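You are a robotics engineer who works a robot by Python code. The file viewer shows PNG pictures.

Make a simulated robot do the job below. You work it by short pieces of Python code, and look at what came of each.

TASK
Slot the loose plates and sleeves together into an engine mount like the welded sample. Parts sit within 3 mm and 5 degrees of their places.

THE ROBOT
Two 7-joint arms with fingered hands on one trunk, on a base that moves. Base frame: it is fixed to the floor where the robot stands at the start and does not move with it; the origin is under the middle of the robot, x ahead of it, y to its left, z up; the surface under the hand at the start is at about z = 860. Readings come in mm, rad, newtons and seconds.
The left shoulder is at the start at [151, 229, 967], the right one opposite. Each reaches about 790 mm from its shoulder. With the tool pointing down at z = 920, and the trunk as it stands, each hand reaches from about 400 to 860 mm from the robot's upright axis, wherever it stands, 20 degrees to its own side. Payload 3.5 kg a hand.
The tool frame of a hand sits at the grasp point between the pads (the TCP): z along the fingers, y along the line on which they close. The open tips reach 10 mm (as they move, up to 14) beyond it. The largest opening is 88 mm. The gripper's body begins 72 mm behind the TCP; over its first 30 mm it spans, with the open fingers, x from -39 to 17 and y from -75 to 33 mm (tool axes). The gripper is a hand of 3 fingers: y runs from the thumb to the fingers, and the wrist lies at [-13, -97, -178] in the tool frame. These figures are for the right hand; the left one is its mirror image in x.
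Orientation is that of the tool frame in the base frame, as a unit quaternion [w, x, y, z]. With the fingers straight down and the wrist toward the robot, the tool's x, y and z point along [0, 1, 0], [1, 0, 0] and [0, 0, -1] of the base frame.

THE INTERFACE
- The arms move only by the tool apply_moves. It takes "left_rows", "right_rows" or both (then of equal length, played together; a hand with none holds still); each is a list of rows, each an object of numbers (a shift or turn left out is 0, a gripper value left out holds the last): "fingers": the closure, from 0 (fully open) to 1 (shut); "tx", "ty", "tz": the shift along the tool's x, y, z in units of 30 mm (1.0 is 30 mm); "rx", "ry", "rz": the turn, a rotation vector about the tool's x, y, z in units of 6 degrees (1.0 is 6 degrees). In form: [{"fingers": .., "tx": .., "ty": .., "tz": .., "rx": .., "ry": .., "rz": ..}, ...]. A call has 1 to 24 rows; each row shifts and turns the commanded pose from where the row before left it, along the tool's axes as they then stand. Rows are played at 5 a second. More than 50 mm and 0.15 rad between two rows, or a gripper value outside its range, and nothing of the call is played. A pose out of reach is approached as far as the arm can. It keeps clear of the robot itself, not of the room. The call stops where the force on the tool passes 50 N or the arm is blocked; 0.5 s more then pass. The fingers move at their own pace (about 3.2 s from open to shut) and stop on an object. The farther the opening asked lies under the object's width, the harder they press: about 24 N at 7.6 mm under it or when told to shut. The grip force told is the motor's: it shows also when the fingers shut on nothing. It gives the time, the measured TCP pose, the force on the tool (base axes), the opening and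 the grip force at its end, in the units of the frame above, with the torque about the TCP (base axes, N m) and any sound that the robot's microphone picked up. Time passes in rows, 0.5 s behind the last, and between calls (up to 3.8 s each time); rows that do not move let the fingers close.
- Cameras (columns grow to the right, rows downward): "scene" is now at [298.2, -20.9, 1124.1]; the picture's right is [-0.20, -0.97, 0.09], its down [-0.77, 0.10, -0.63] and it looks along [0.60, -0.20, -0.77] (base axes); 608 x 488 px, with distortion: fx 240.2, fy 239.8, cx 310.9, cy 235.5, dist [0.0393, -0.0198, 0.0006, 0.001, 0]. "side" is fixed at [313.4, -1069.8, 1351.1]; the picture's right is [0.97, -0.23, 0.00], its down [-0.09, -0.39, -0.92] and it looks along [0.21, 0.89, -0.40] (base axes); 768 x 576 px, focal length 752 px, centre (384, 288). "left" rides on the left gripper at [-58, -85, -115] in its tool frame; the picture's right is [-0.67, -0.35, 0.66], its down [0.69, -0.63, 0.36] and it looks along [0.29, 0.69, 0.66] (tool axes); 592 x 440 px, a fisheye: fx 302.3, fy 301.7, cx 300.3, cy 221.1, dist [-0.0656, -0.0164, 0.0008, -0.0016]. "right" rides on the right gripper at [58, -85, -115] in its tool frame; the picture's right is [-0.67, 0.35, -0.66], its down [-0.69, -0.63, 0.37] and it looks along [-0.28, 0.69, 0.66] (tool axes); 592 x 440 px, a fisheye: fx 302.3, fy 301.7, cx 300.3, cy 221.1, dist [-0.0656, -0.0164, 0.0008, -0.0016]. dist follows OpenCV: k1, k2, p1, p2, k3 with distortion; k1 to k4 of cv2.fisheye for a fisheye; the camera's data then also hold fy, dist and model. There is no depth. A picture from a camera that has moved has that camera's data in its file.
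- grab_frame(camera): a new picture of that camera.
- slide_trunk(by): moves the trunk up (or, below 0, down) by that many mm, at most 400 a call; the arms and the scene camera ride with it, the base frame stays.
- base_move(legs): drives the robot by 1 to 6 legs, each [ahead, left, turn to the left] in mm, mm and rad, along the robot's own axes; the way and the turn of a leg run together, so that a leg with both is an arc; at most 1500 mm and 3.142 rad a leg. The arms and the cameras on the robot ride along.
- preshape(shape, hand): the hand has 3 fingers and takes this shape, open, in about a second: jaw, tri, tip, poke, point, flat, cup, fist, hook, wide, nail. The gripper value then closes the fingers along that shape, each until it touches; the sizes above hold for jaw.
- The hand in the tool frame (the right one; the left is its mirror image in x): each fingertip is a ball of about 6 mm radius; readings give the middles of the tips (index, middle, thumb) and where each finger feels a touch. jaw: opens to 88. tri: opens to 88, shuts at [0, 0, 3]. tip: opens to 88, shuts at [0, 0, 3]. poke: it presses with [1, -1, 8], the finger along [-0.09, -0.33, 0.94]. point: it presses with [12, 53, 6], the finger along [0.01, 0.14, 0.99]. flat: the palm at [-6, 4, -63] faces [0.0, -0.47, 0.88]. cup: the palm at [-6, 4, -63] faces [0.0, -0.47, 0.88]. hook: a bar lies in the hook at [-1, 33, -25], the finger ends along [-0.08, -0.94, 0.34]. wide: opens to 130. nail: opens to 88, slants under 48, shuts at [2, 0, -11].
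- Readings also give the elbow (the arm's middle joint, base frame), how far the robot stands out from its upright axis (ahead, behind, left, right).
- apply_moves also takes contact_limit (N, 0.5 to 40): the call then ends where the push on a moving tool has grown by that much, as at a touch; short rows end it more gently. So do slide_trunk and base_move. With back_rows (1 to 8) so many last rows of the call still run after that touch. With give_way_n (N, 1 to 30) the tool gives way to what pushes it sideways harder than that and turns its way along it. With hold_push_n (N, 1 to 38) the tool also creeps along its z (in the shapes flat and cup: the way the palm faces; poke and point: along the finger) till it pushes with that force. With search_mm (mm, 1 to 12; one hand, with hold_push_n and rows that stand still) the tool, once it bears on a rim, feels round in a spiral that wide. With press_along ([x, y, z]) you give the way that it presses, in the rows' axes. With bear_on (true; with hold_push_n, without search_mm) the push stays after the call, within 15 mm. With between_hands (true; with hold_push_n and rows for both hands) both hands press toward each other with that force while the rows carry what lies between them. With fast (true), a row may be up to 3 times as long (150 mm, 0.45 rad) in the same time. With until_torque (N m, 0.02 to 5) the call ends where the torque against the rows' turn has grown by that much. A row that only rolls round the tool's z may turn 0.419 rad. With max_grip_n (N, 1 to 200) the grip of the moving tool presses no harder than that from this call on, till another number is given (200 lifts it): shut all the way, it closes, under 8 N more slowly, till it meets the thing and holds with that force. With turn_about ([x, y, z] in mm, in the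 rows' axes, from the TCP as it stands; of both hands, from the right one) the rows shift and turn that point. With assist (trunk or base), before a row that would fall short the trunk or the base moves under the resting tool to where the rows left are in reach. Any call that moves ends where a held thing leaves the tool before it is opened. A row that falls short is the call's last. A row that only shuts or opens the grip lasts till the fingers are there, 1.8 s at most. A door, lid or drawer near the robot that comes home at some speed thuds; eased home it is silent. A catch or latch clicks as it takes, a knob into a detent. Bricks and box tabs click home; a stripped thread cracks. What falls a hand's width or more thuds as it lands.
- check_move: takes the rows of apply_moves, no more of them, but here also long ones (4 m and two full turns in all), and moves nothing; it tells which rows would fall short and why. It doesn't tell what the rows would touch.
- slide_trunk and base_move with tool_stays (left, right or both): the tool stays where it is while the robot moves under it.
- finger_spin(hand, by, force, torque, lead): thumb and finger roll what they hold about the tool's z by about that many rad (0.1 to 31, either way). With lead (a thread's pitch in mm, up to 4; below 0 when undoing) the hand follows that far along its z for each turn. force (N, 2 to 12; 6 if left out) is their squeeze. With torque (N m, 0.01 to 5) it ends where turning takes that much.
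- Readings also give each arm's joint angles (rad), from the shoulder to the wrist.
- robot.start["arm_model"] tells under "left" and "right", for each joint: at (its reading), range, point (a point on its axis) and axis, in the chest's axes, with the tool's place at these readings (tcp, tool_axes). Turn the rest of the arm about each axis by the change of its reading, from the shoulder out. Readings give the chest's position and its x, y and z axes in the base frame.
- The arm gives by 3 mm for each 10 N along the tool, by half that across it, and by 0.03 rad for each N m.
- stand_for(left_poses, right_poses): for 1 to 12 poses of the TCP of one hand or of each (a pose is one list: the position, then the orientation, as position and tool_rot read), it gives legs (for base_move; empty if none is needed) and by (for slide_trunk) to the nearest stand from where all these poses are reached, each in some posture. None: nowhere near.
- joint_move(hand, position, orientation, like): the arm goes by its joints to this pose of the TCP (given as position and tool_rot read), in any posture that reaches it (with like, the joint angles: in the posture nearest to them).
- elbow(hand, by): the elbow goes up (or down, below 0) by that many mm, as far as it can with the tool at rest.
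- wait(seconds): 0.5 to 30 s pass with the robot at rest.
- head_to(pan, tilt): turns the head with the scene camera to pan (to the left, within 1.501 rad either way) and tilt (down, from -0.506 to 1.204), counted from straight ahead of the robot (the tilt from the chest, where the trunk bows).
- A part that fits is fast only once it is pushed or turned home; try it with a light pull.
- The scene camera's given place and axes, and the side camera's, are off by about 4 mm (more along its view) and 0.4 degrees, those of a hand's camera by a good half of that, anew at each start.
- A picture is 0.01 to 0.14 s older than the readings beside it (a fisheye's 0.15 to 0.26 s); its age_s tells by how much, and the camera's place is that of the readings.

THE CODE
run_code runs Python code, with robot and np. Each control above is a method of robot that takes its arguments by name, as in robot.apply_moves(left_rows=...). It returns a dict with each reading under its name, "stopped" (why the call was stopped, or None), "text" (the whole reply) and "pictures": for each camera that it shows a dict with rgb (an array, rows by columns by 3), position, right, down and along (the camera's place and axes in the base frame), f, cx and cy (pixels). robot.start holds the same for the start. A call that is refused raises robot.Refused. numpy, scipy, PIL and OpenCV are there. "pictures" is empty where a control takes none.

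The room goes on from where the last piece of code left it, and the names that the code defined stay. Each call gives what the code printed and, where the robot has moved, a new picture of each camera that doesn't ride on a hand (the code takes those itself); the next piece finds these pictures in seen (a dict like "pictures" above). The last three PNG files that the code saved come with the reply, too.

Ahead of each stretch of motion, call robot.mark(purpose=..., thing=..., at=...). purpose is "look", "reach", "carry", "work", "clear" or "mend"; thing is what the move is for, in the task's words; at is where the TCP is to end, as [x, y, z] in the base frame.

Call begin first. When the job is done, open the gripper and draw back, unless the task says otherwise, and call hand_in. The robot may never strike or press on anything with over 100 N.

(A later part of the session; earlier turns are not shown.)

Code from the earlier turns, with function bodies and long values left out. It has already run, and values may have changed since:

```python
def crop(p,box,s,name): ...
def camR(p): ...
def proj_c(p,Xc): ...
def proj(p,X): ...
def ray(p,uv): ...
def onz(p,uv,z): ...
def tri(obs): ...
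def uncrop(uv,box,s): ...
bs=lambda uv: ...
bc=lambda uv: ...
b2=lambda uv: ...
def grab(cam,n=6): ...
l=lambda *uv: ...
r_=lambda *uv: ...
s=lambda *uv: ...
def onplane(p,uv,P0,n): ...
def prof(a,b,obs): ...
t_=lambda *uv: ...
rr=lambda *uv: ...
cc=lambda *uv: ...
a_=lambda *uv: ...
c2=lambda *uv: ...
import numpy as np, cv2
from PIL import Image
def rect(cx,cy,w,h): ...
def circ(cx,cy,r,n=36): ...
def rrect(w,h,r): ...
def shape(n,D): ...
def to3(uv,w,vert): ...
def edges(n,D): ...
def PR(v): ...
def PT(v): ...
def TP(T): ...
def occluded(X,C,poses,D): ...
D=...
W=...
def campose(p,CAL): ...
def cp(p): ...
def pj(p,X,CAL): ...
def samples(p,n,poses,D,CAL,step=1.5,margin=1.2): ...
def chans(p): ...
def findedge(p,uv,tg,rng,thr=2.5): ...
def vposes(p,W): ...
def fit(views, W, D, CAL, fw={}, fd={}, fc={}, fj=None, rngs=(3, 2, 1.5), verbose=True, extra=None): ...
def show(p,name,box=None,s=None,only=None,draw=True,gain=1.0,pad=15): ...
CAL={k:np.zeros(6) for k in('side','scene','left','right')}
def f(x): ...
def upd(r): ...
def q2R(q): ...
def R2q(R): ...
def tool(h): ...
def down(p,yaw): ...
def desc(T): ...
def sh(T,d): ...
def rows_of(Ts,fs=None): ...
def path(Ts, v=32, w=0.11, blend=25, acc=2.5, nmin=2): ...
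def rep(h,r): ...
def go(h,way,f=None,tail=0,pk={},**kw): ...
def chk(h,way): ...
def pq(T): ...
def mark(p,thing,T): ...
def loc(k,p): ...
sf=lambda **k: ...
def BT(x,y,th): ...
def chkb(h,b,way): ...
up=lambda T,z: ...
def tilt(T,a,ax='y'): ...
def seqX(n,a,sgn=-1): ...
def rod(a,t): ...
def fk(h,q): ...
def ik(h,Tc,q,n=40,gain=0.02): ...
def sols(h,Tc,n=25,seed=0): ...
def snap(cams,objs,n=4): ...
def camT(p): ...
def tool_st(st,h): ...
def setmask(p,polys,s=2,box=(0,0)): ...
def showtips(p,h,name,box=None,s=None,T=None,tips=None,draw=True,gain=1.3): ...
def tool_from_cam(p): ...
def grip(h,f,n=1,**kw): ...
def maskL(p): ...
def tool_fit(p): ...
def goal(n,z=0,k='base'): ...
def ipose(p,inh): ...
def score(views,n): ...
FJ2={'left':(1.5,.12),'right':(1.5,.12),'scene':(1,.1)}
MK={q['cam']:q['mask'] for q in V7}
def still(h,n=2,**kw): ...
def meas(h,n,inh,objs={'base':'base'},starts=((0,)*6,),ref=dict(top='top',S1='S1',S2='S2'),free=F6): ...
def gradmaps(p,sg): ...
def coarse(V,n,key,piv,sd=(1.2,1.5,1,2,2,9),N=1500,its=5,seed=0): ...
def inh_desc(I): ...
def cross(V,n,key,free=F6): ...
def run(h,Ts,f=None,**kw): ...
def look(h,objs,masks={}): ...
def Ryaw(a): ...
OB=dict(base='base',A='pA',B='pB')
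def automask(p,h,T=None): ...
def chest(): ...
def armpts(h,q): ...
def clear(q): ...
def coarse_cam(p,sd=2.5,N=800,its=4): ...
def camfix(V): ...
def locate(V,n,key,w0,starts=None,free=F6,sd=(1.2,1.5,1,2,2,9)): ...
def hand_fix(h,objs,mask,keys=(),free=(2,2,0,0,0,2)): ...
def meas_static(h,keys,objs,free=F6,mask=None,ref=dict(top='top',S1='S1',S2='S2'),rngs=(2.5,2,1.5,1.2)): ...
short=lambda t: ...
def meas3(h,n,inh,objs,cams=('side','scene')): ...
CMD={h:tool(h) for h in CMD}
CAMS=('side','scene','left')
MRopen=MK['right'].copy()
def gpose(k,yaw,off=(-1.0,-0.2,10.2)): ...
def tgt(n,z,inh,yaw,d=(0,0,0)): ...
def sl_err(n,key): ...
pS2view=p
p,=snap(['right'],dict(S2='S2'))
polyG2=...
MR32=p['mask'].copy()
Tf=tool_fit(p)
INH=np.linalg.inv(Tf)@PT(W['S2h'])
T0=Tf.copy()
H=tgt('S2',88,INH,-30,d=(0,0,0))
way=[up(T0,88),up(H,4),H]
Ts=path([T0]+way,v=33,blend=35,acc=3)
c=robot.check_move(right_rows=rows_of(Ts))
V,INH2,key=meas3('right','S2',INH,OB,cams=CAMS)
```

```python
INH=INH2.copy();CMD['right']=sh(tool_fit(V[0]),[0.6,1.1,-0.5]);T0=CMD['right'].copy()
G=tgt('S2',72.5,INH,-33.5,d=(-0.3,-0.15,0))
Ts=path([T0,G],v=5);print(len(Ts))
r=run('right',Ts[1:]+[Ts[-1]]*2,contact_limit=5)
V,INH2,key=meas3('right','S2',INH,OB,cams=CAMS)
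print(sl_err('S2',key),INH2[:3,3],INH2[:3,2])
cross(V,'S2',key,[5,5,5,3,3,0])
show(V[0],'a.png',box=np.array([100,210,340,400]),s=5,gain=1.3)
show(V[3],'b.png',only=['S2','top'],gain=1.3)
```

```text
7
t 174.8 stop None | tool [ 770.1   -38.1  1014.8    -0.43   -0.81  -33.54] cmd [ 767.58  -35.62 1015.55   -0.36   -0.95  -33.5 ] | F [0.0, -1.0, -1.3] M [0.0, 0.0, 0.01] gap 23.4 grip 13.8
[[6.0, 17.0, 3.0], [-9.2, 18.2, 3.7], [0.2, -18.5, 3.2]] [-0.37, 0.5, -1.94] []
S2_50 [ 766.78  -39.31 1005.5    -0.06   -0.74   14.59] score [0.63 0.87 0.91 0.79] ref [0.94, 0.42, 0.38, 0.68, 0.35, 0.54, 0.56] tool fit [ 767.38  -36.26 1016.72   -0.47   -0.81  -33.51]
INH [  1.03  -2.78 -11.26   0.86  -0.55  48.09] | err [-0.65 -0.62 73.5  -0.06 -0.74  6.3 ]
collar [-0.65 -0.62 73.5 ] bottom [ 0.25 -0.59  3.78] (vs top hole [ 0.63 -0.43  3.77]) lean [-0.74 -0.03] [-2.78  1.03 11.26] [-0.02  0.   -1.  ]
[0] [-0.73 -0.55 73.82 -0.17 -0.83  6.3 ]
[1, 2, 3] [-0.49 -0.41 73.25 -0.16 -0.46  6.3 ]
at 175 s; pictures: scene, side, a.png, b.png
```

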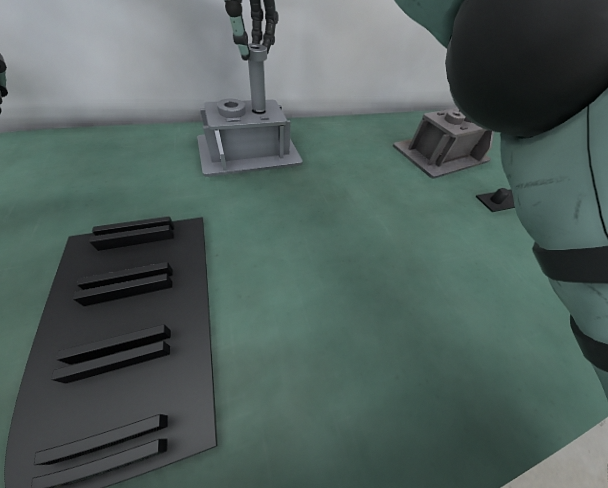

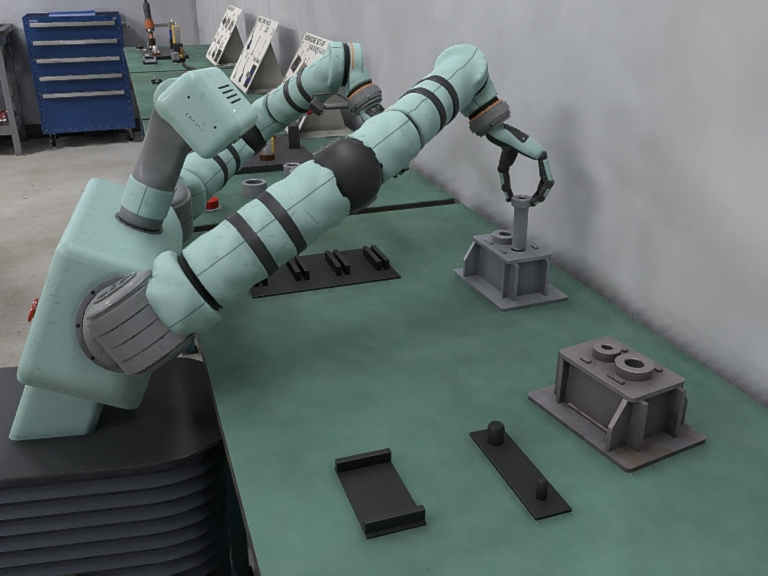

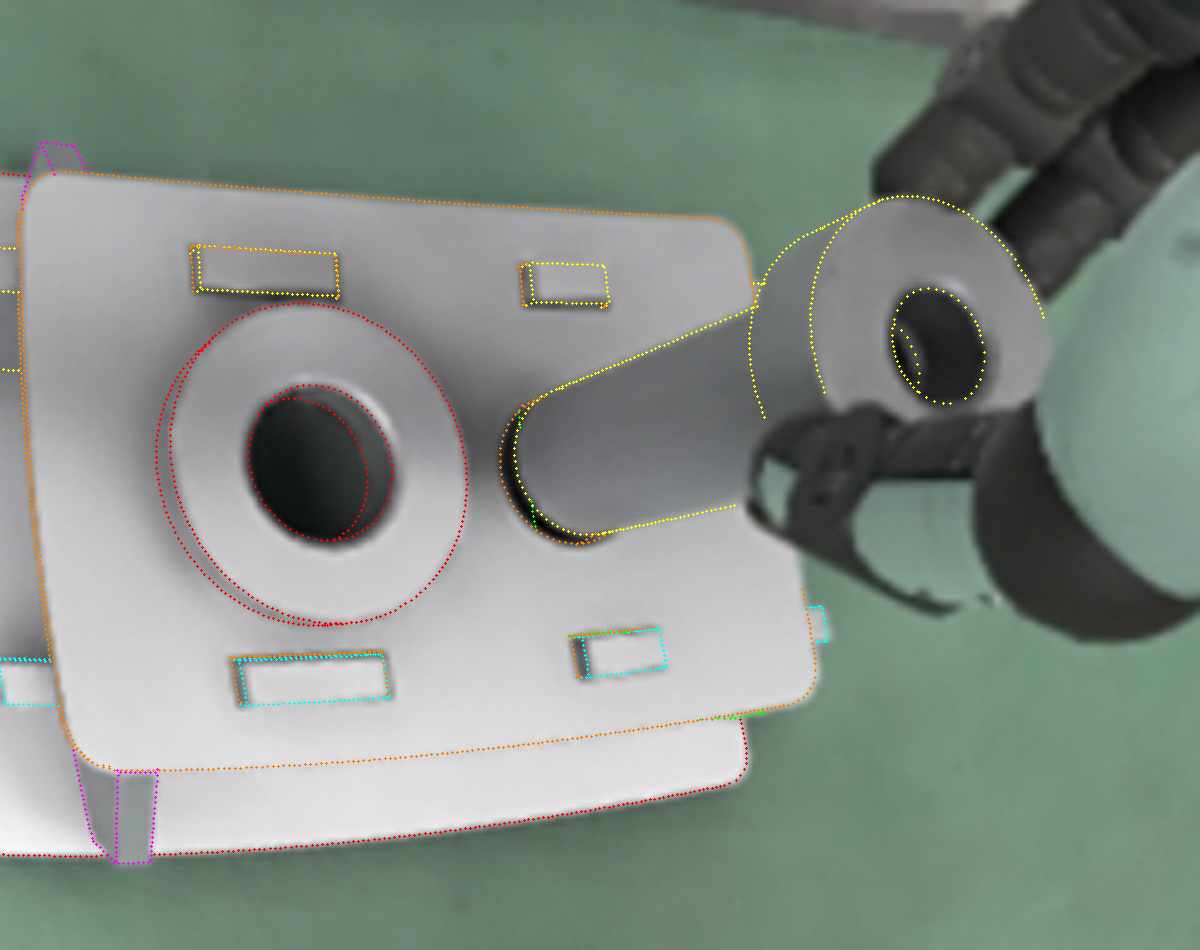

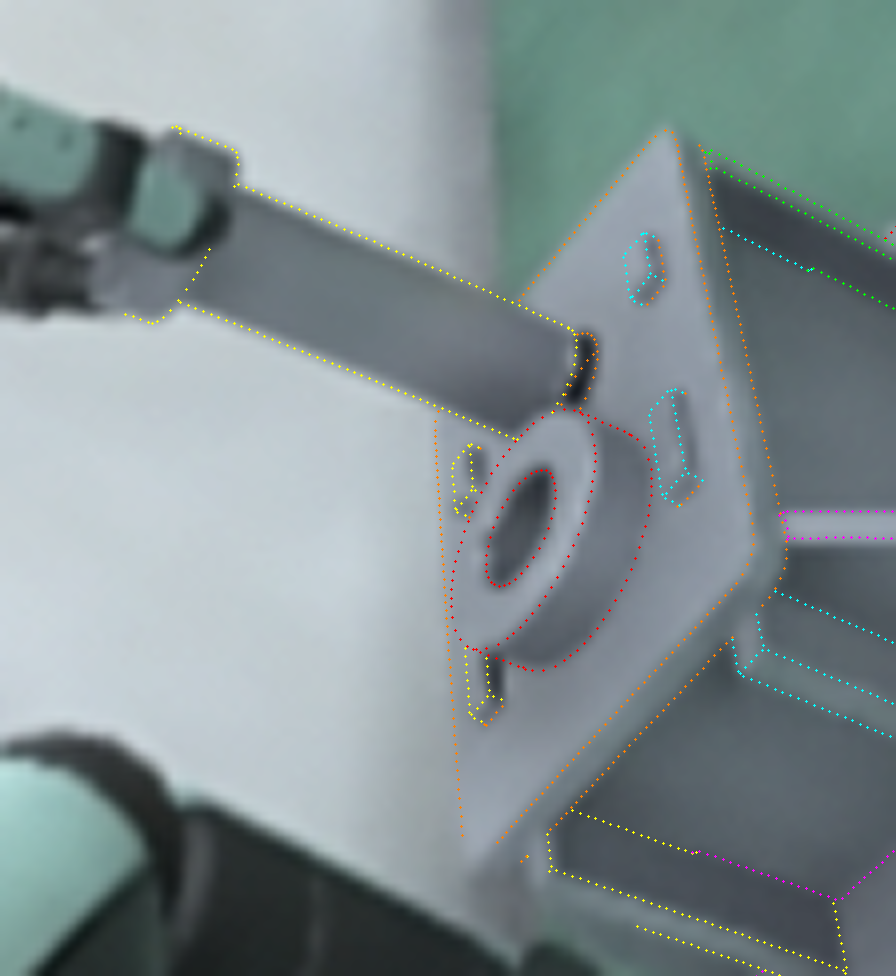

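```python
INH=INH2.copy();CMD['right']=sh(tool_fit(V[0]),[0.1,0.2,-0.3]);T0=CMD['right'].copy()
yw=desc(T0)[5]
Ts=[tgt('S2',z,INH,yw,d=(-0.3,-0.2,0)) for z in (72,70.6,69.3,67.8,66,63,59,55,52,52)]
r=run('right',Ts,contact_limit=5)
V,INH2,key=meas3('right','S2',INH,OB,cams=CAMS)
print(sl_err('S2',key),INH2[:3,3],INH2[:3,2])
cross(V,'S2',key,[5,5,5,3,3,0])
show(V[0],'a.png',box=np.array([100,210,340,400]),s=5,gain=1.3)
```

```text
t 177.1 stop None | tool [768.6  -36.5  995.1   -0.73  -0.39 -33.64] cmd [767.77 -35.72 995.2   -0.98  -0.28 -33.51] | F [-0.3, -0.1, -1.6] M [0.0, -0.01, -0.01] gap 23.4 grip 13.6
[[6.0, 17.0, 3.0], [-9.2, 18.2, 3.7], [0.2, -18.5, 3.2]] None []
S2_51 [766.39 -38.69 984.9   -0.    -0.56  14.6 ] score [0.6  0.7  0.87 0.73] ref [0.93, 0.45, 0.42, 0.58, 0.67, 0.54, 0.57] tool fit [767.08 -35.61 996.02  -0.78  -0.35 -33.5 ]
INH [  1.05  -2.79 -11.17   0.77  -0.91  48.1 ] | err [-0.95  0.05 52.9  -0.   -0.56  6.31]
collar [-0.95  0.05 52.9 ] bottom [ -0.27   0.12 -16.82] (vs top hole [  0.05   0.32 -16.83]) lean [-0.56 -0.06] [-2.79  1.05 11.17] [-0.02 -0.   -1.  ]
[0] [-0.63 -0.44 52.51 -0.93 -0.7   6.31]
[1, 2, 3] [-1.13  0.17 52.61  0.14 -0.1   6.31]
at 177 s; pictures: scene, side, a.png
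```

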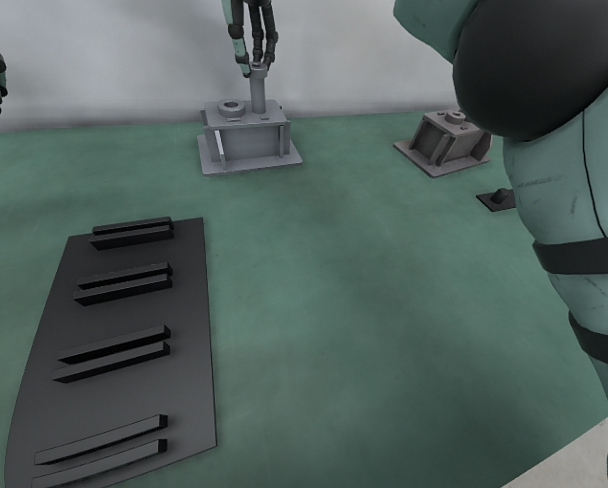

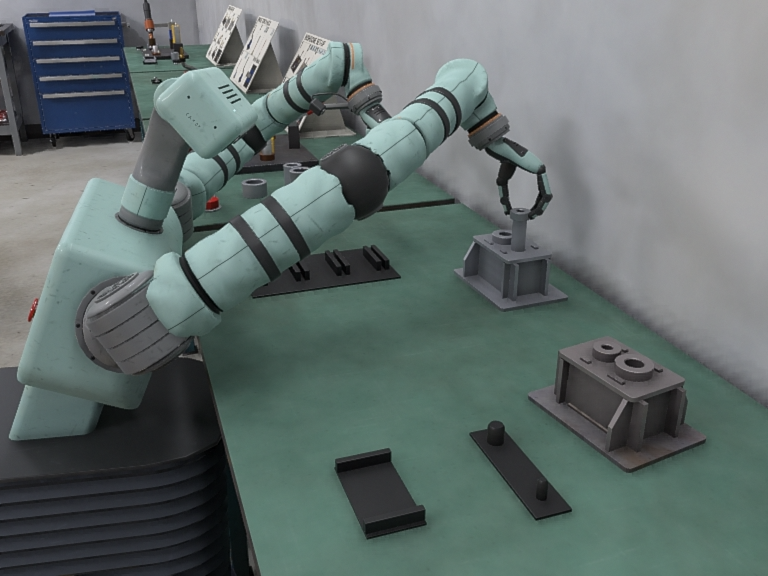

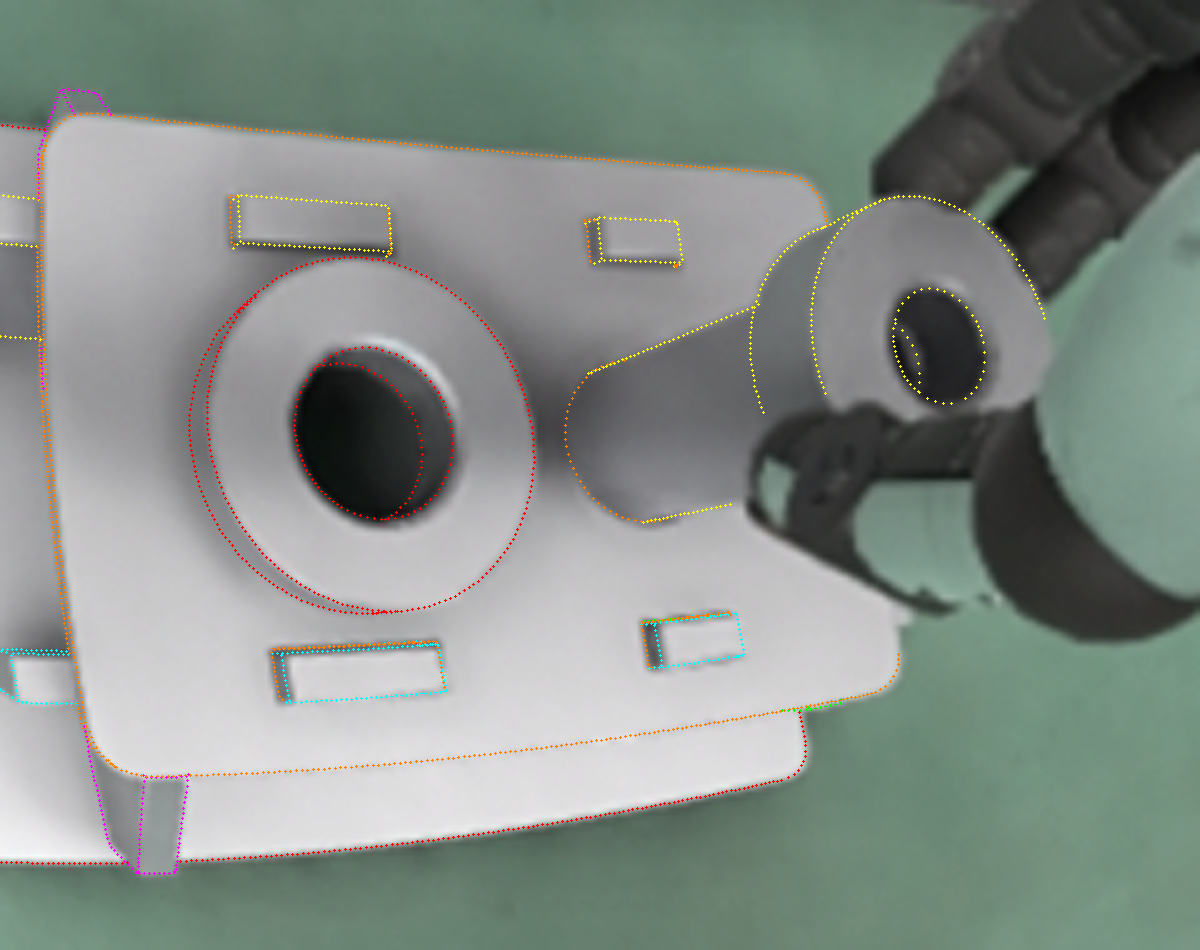

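```python
INH=INH2.copy();CMD['right']=sh(tool_fit(V[0]),[0.3,0.0,-0.4]);T0=CMD['right'].copy()
yw=desc(T0)[5]
zs=(48.5,44,39.5,35,30.5,26,21.5,17,13,9.5,7.2,5.7,4.4,3.2,2.1,1.1,0.3,-0.4,-1.0)
Ts=[tgt('S2',z,INH,yw+min(i,6)*0.4,d=(-0.25,-0.1,0)) for i,z in enumerate(zs)]
r=run('right',Ts,contact_limit=4)
print(r.get('right_touch'))
V,INH2,key=meas3('right','S2',INH,OB,cams=CAMS)
print(sl_err('S2',key),INH2[:3,3],INH2[:3,2])
W['tmp']=TP(tool_fit(V[0])@INH);print('by old INH',sl_err('S2','tmp'))
show(V[0],'a.png',box=np.array([100,190,340,400]),s=5,gain=1.3)
show(V[1],'b.png',only=['S2','top'],gain=1.3,draw=False)
show(V[2],'c.png',only=['S2','top'],gain=1.3,draw=False)
```

```text
t 181.7 stop stopped in row 19 (right hand): the force on the tool changed by as much as was asked; the commanded pose now lies on the row's line, as far along as the tool got | tool [770.8  -36.3  943.    -1.59  -0.02 -31.08] cmd [770.8  -36.3  943.    -1.59  -0.02 -31.08] | F [0.0, -0.6, 0.6] M [-0.02, -0.02, 0.01] gap 23.4 grip 13.8
[[6.0, 17.0, 3.0], [-9.2, 18.2, 3.7], [1.1, -19.0, 2.6]] None []
[[2.4, 14.3, 2.9], [-8.3, 14.8, 2.7], [-0.7, -15.5, 2.3]]
S2_52 [767.81 -38.39 932.77  -0.51  -1.27  17.07] score [0.58 0.74 0.91 0.77] ref [0.85, 0.4, 0.44, 0.59, 0.84, 0.53, 0.55] tool fit [768.45 -35.3  943.59  -1.6    0.16 -31.05]
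INH [  1.08  -2.68 -10.89   0.44  -2.56  48.09] | err [ 0.5   0.14  0.78 -0.51 -1.27  8.78]
collar [0.5  0.14 0.78] bottom [  2.12  -0.24 -68.93] (vs top hole [  2.31   0.07 -68.94]) lean [-1.33  0.31] [-2.68  1.08 10.89] [-0.04 -0.02 -1.  ]
by old INH collar [0.4  0.06 0.51] bottom [ -0.03  -0.22 -69.22] (vs top hole [  0.16   0.08 -69.23]) lean [0.35 0.23]
at 182 s; pictures: scene, side, a.png, b.png, c.png
```

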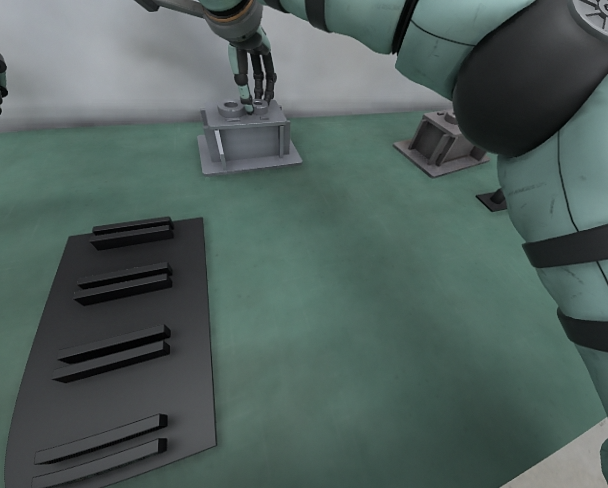

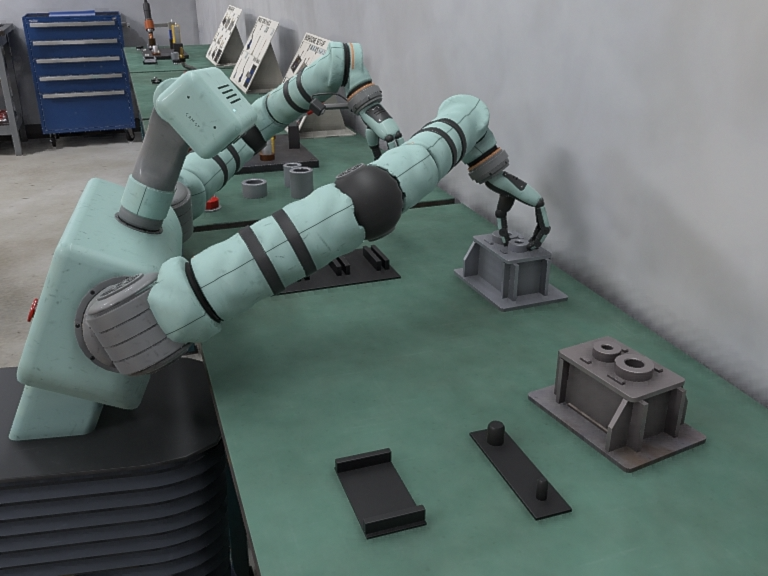

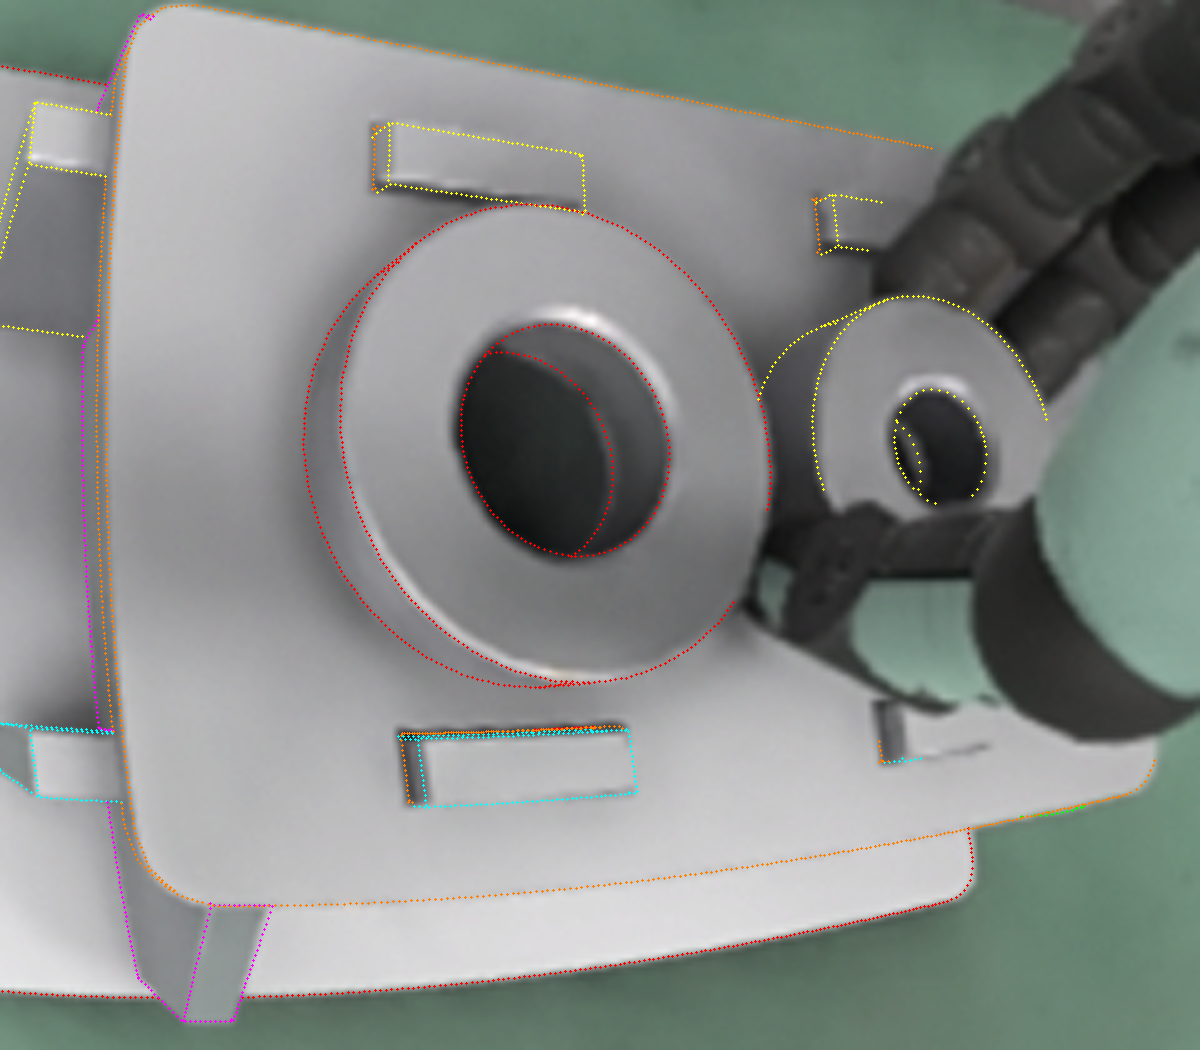

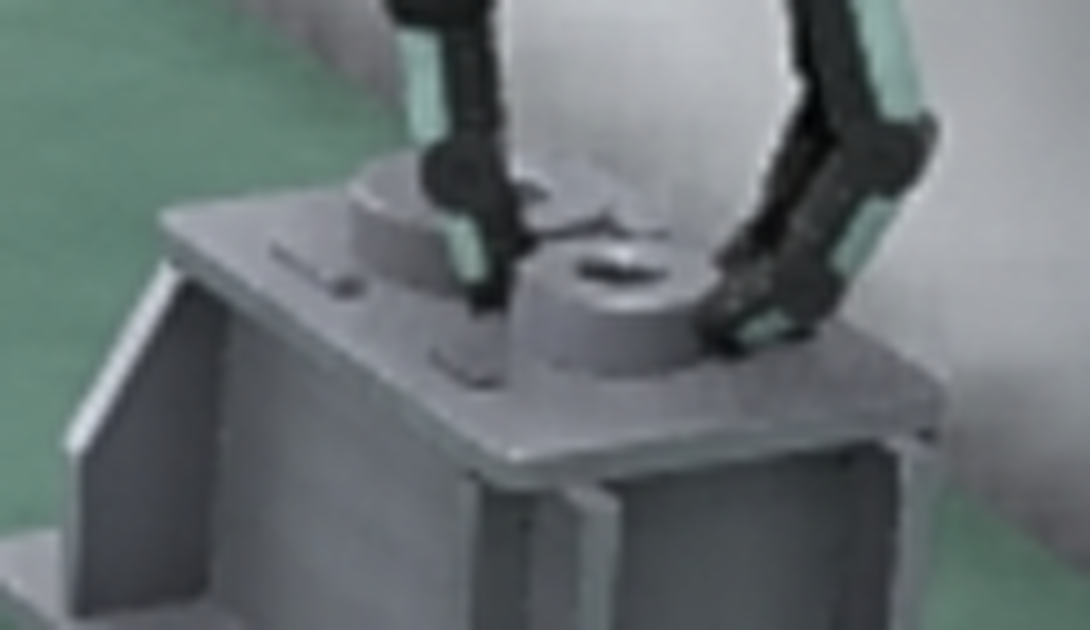

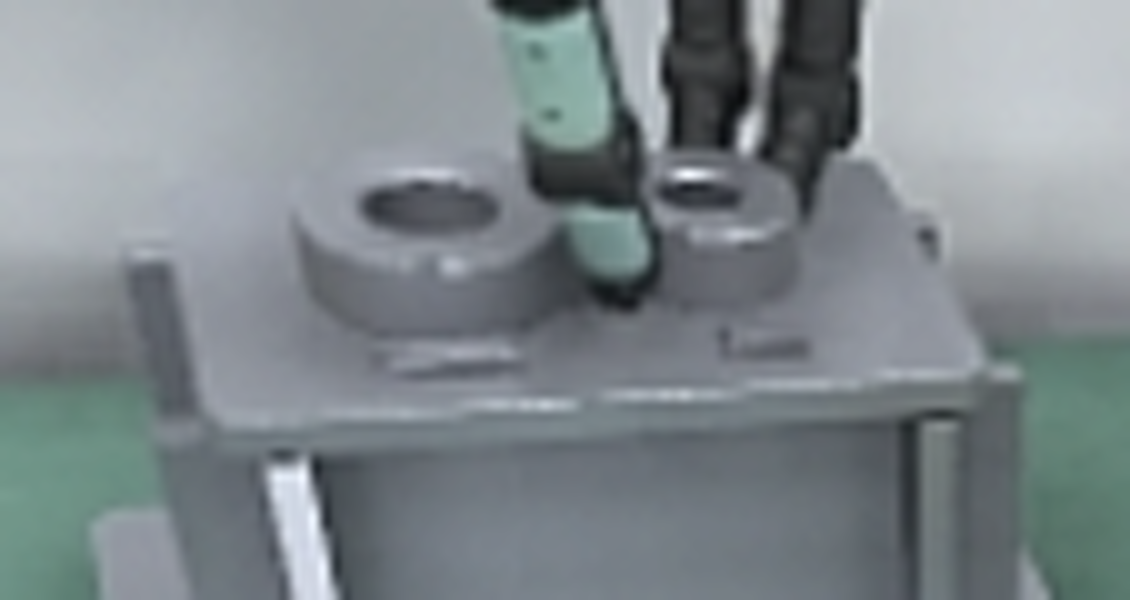

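```python
CMD['right']=tool_fit(V[0]);T0=CMD['right'].copy()
END=down([665,-120,1015],-12)
mark('clear','small sleeve',END)
r=run('right',[T0,up(T0,0.7),up(T0,1.4)],f=[0.54]*3)
print(r['right_finger_gap'],r.get('right_touch'))
OB['S2']='pS2';W['pS2']=TP(goal('S2',0.7))
way=[up(T0,58),END]
Ts=path([CMD['right']]+way,v=28,blend=25)
c=robot.check_move(right_rows=rows_of(Ts));print(c['text'].split('\n')[0]);print([desc(t)[:3] for t in Ts])
```

```text
t 184.3 stop None | tool [770.2  -35.9  944.4   -1.59  -0.02 -31.18] cmd [768.45 -35.3  944.99  -1.6    0.16 -31.05] | F [-0.5, -1.2, 0.6] M [-0.02, -0.02, -0.02] gap 41.3 grip 0.1
[[5.2, 26.5, 3.4], [-10.6, 26.7, 2.9], [0.1, -26.8, 1.8]] None []
41.3 [[8.2, 27.9, 9.2], None, None]
every row is in reach
[array([768.45, -35.3 , 944.99]), array([768.45, -35.3 , 952.47]), array([768.45, -35.3 , 970.62]), array([763.64, -39.23, 995.85]), array([ 744.74,  -54.71, 1004.66]), array([ 724.19,  -71.54, 1007.33]), array([ 703.63,  -88.37, 1009.99]), array([ 683.08, -105.19, 1012.66]), array([ 669.93, -115.96, 1014.36]), array([ 665., -120., 1015.])]
at 184 s; pictures: scene, side
```

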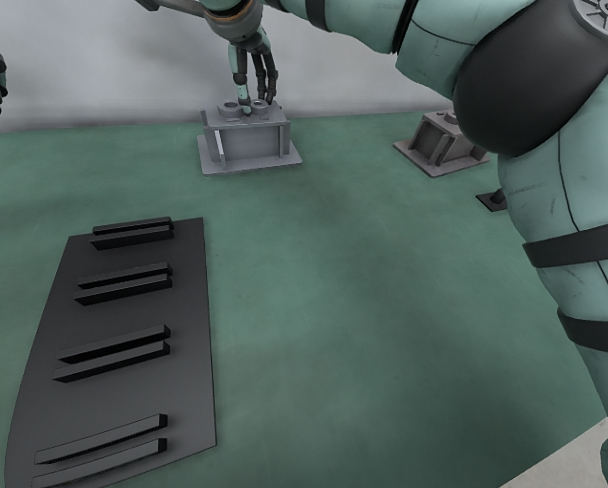

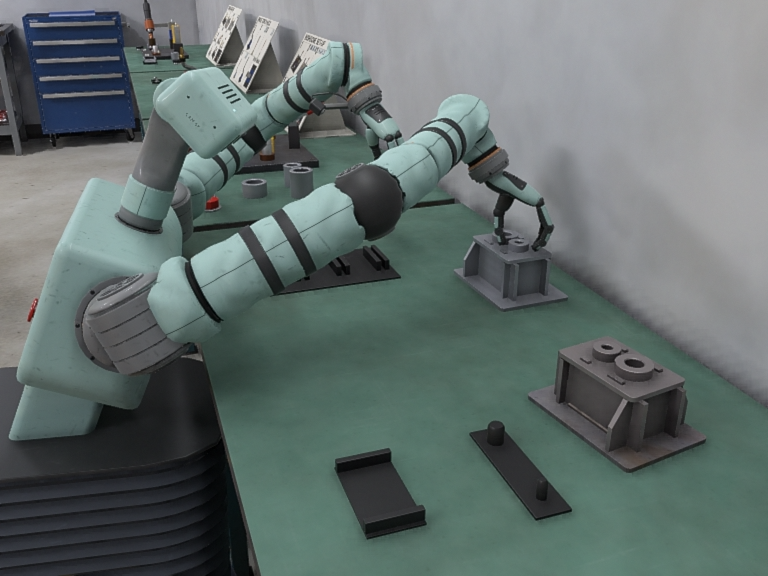

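```python
TT=Ts[1:]
rows=rows_of([CMD['right']]+TT,[0.54,0.54]+[0.0]*(len(TT)-2))
r=upd(robot.apply_moves(right_rows=rows,left_rows=[{'fingers':0.0}]*len(rows)));CMD['right']=TT[-1];rep('right',r);rep('left',r)
print([l for l in r['text'].split('\n') if 'sound' in l or 'heard' in l])
```

```text
t 186.6 stop None | tool [ 666.8  -122.1  1012.5     0.14   -0.56  -12.09] cmd [ 665. -120. 1015.   -0.    0.  -12.] | F [-0.2, 0.3, -0.3] M [-0.01, -0.02, 0.0] gap 83.0 grip 0.1
t 186.6 stop None | tool [ 622.4   221.1  1002.4    12.31    0.03  -62.18] cmd [ 622.7   221.2  1002.1    12.31    0.01  -62.07] | F [-0.5, 0.8, -0.8] M [-0.01, 0.0, 0.01] gap 87.9 grip 0.0
[]
at 187 s; pictures: scene, side
```

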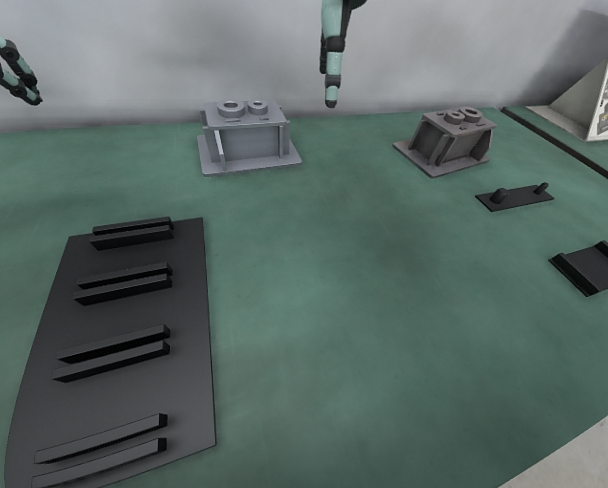

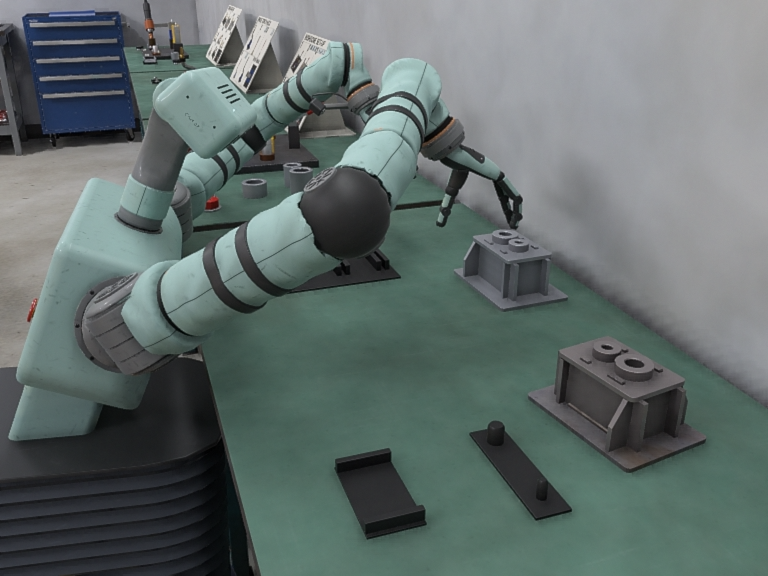

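```python
MK['right']=MRopen
V=snap(['right','side','scene','left'],OB)
Image.fromarray(np.clip(V[0]['rgb']*1.3,0,255).astype(np.uint8)).resize((1184,880),Image.BICUBIC).save('a.png')
Image.fromarray(np.clip(V[3]['rgb']*1.3,0,255).astype(np.uint8)).resize((1184,880),Image.BICUBIC).save('b.png')
Image.fromarray(np.clip(V[1]['rgb']*1.4,0,255).astype(np.uint8)).crop((430,200,730,490)).resize((1200,1160),Image.BICUBIC).save('c.png')
```

```text
at 187 s; pictures: a.png, b.png, c.png
```

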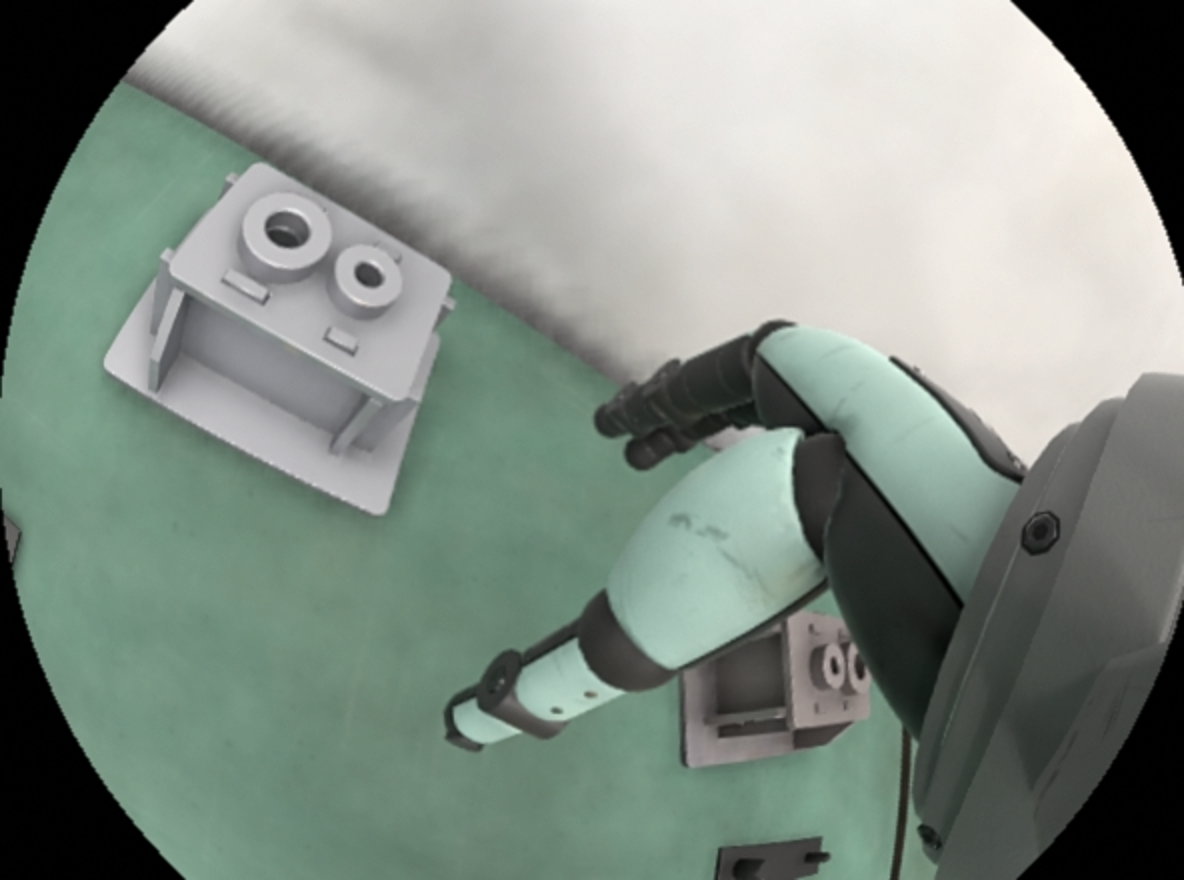

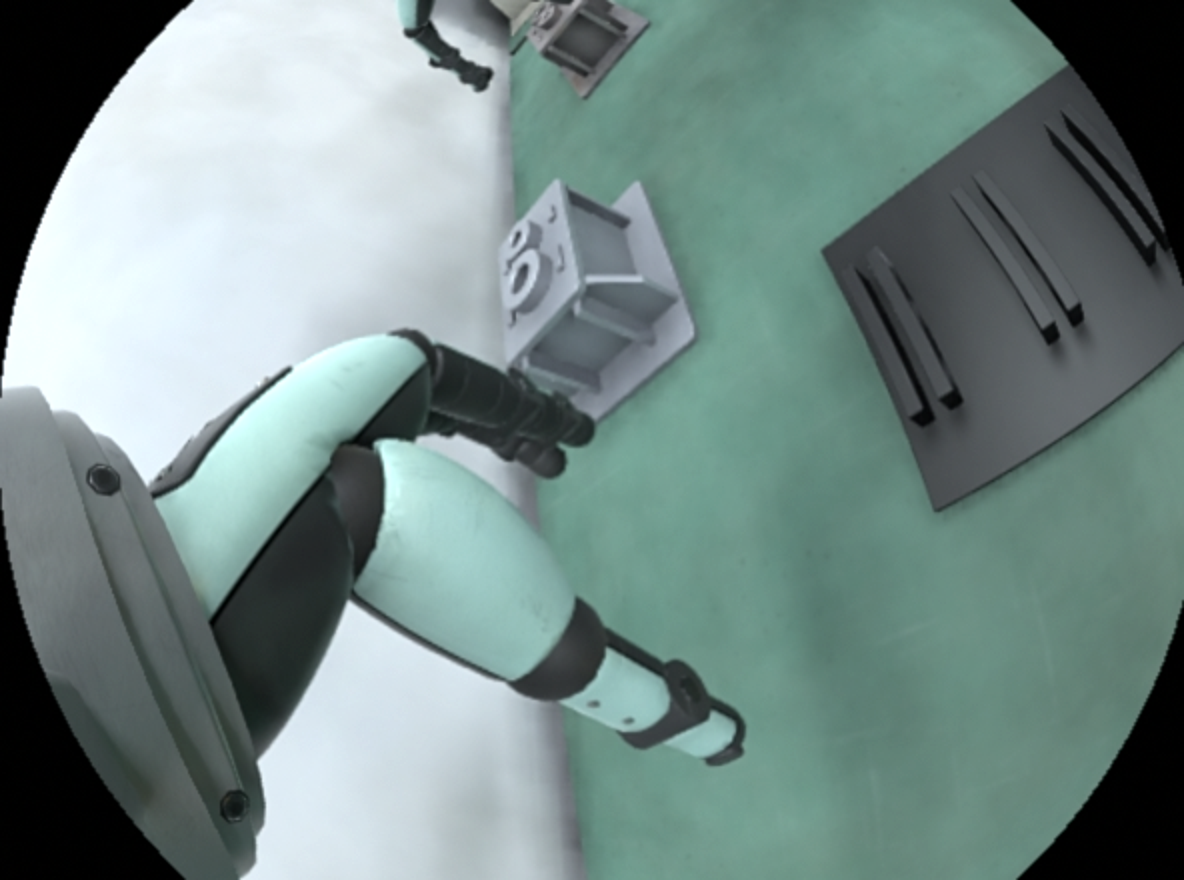

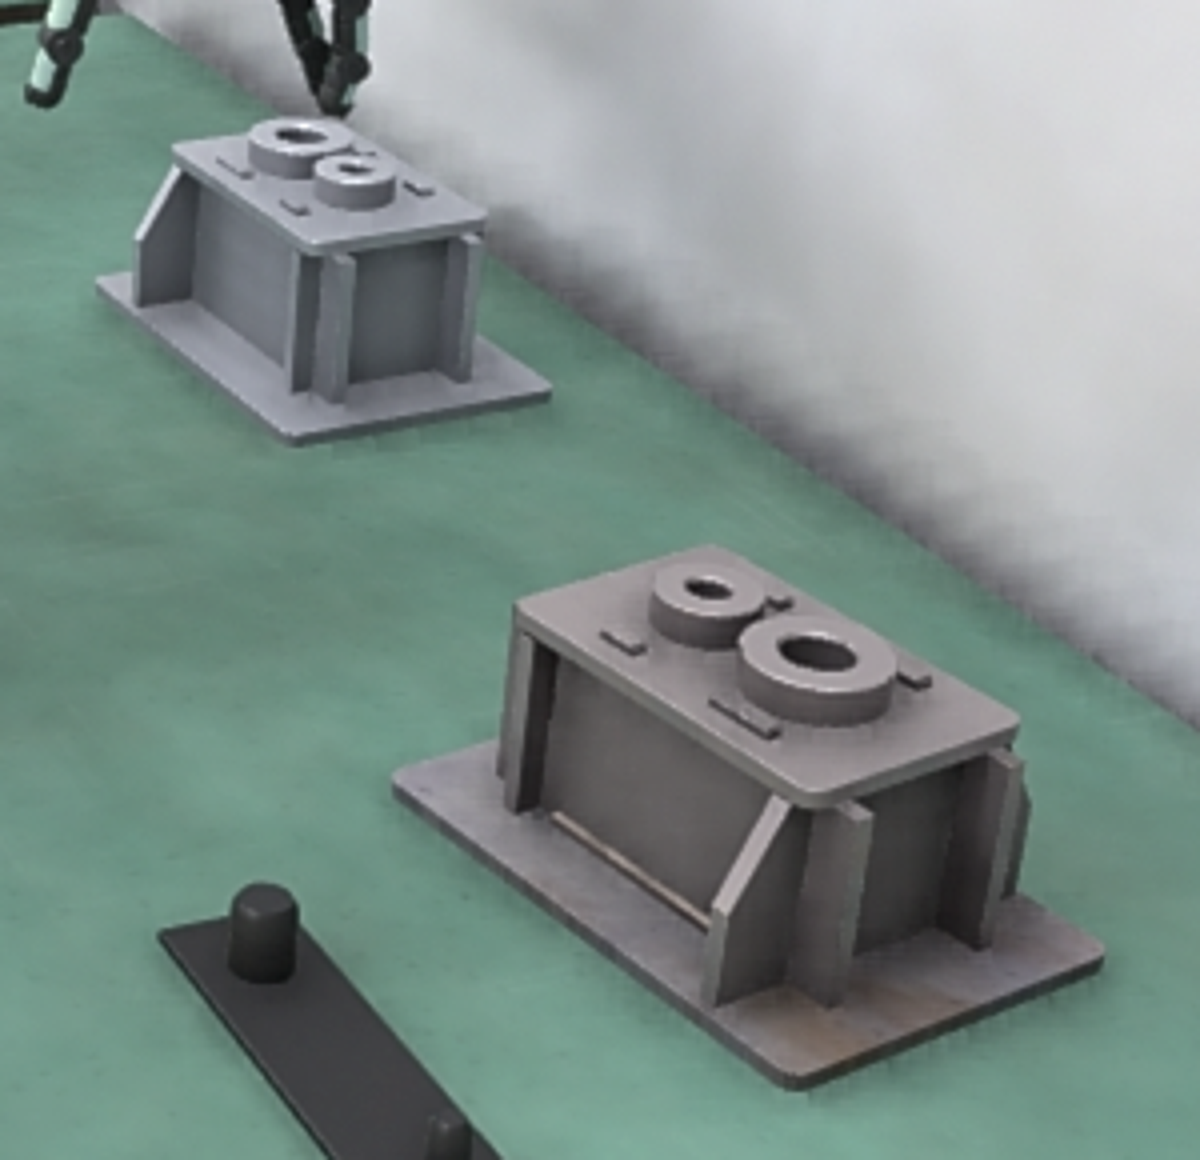

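```python
V[0]['mask']=MRopen;V[3]['mask']=np.ascontiguousarray(MRopen[:,::-1])|MK['left']
for q in V[1:3]:q['mask']=np.zeros(q['rgb'].shape[:2],np.uint8)
camfix(V)
fr={k:[2,2,2,2,2,2] for k in ('pA','pB','pG','pE','pT')};fr.update(base=[2,2,0,0,0,2],pS1=[2,2,2,1,1,0],pS2=[2,2,2,1,1,0])
fit(V,W,D,CAL,fr,{},{},fj=FJ2,rngs=(2.5,2,1.5,1.2),verbose=False)
print('base',W['base'])
NOM=dict(A=[28,0,0,0,0,0],B=[-28,0,0,0,0,0],G=[0,50,0,0,0,-90],E=[0,-50,0,0,0,-90],top=[0,0,60,0,0,0],S1=[0,20,66,0,0,0],S2=[0,-22,66,0,0,0])
for n,k in OB.items():
    if n!='base':print(n,TP(np.linalg.inv(PT(W['base'])@PT(np.array(NOM[n],float)))@PT(W[k])),score(V,n))
show(V[0],'a.png',box=np.array([40,70,240,270]),s=5,gain=1.2)
# sample, side camera
q,=snap(['side'],{});q['mask']=np.zeros(q['rgb'].shape[:2],np.uint8)
from scipy.optimize import least_squares
px=np.array([[392,778],[797,1078],[1108,945]])/4+[430,200]
def res(x):
    T=PT(np.array([x[0],x[1],866,0,0,x[2]]));P=np.array([[59,-83.5,0,1],[59,83.5,0,1],[-59,83.5,0,1]])@T.T
    return (pj(q,P[:,:3],CAL)-px).ravel()
s_=least_squares(res,[740,-405,180]);print(s_.x,s_.fun)
W['zbase']=np.array([s_.x[0],s_.x[1],866,0,0,s_.x[2]]);q['objs']={'base':'zbase'}
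for n in NOM:W['z'+n]=TP(PT(W['zbase'])@PT(np.array(NOM[n],float)));q['objs'][n]='z'+n
h_=dict(pS2view);h_['objs']=dict(q['objs'])
fr={'z'+n:[2,2,2,0,0,2] for n in ('A','B','G','E','top')};fr.update(zbase=[2,2,0,0,0,2],zS1=[2,2,2,0,0,0],zS2=[2,2,2,0,0,0])
fit([q,h_],W,D,CAL,fr,{},{},fj=FJ2,rngs=(3,2.5,2,1.5,1.2),verbose=False)
for n in NOM:print('sample',n,TP(np.linalg.inv(PT(W['zbase'])@PT(np.array(NOM[n],float)))@PT(W['z'+n])),score([q,h_],n))
show(q,'b.png',gain=1.4)
```

```text
base [764.04 -16.82 866.     0.     0.     8.16]
A [-0.04 -0.    0.3  -0.04 -0.26  0.04] [0.54 0.79 0.76 0.69]
B [-0.19  0.29  0.34  0.08 -0.03  0.06] [0.75 0.69 0.83 0.72]
G [ 0.06 -0.09  0.45  0.1   0.1  -0.08] [0.9  0.84 0.91 0.82]
E [-0.54 -0.28  0.36 -0.3  -0.02  0.2 ] [0.88 0.75 0.9  0.52]
top [-0.3  -0.03  0.09 -0.03 -0.3  -0.31] [0.71 0.84 0.66 0.8 ]
S1 [-0.23  0.44  0.7   0.05  0.28  0.13] [0.66 0.75 0.78 0.72]
S2 [ 0.28  0.42  0.7  -0.07 -0.19  0.13] [0.68 0.83 0.77 0.72]
[ 737.86 -409.72  195.82] [-0.72 -0.29  0.23 -0.48  0.41  0.59]
sample A [0.17 0.1  0.52 0.   0.   0.1 ] [0.74 0.62]
sample B [0.43 0.2  0.54 0.   0.   0.3 ] [0.71 0.79]
sample G [0.17 0.06 0.27 0.   0.   0.05] [0.83 0.8 ]
sample E [0.22 0.34 0.5  0.   0.   0.16] [0.9  0.55]
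sample top [ 0.24 -0.15  0.37  0.    0.    0.04] [0.85 0.81]
sample S1 [ 0.16 -0.07  1.19  0.    0.    0.59] [0.76 0.68]
sample S2 [0.31 0.01 1.24 0.   0.   0.59] [0.8  0.67]
at 187 s; pictures: a.png, b.png
```

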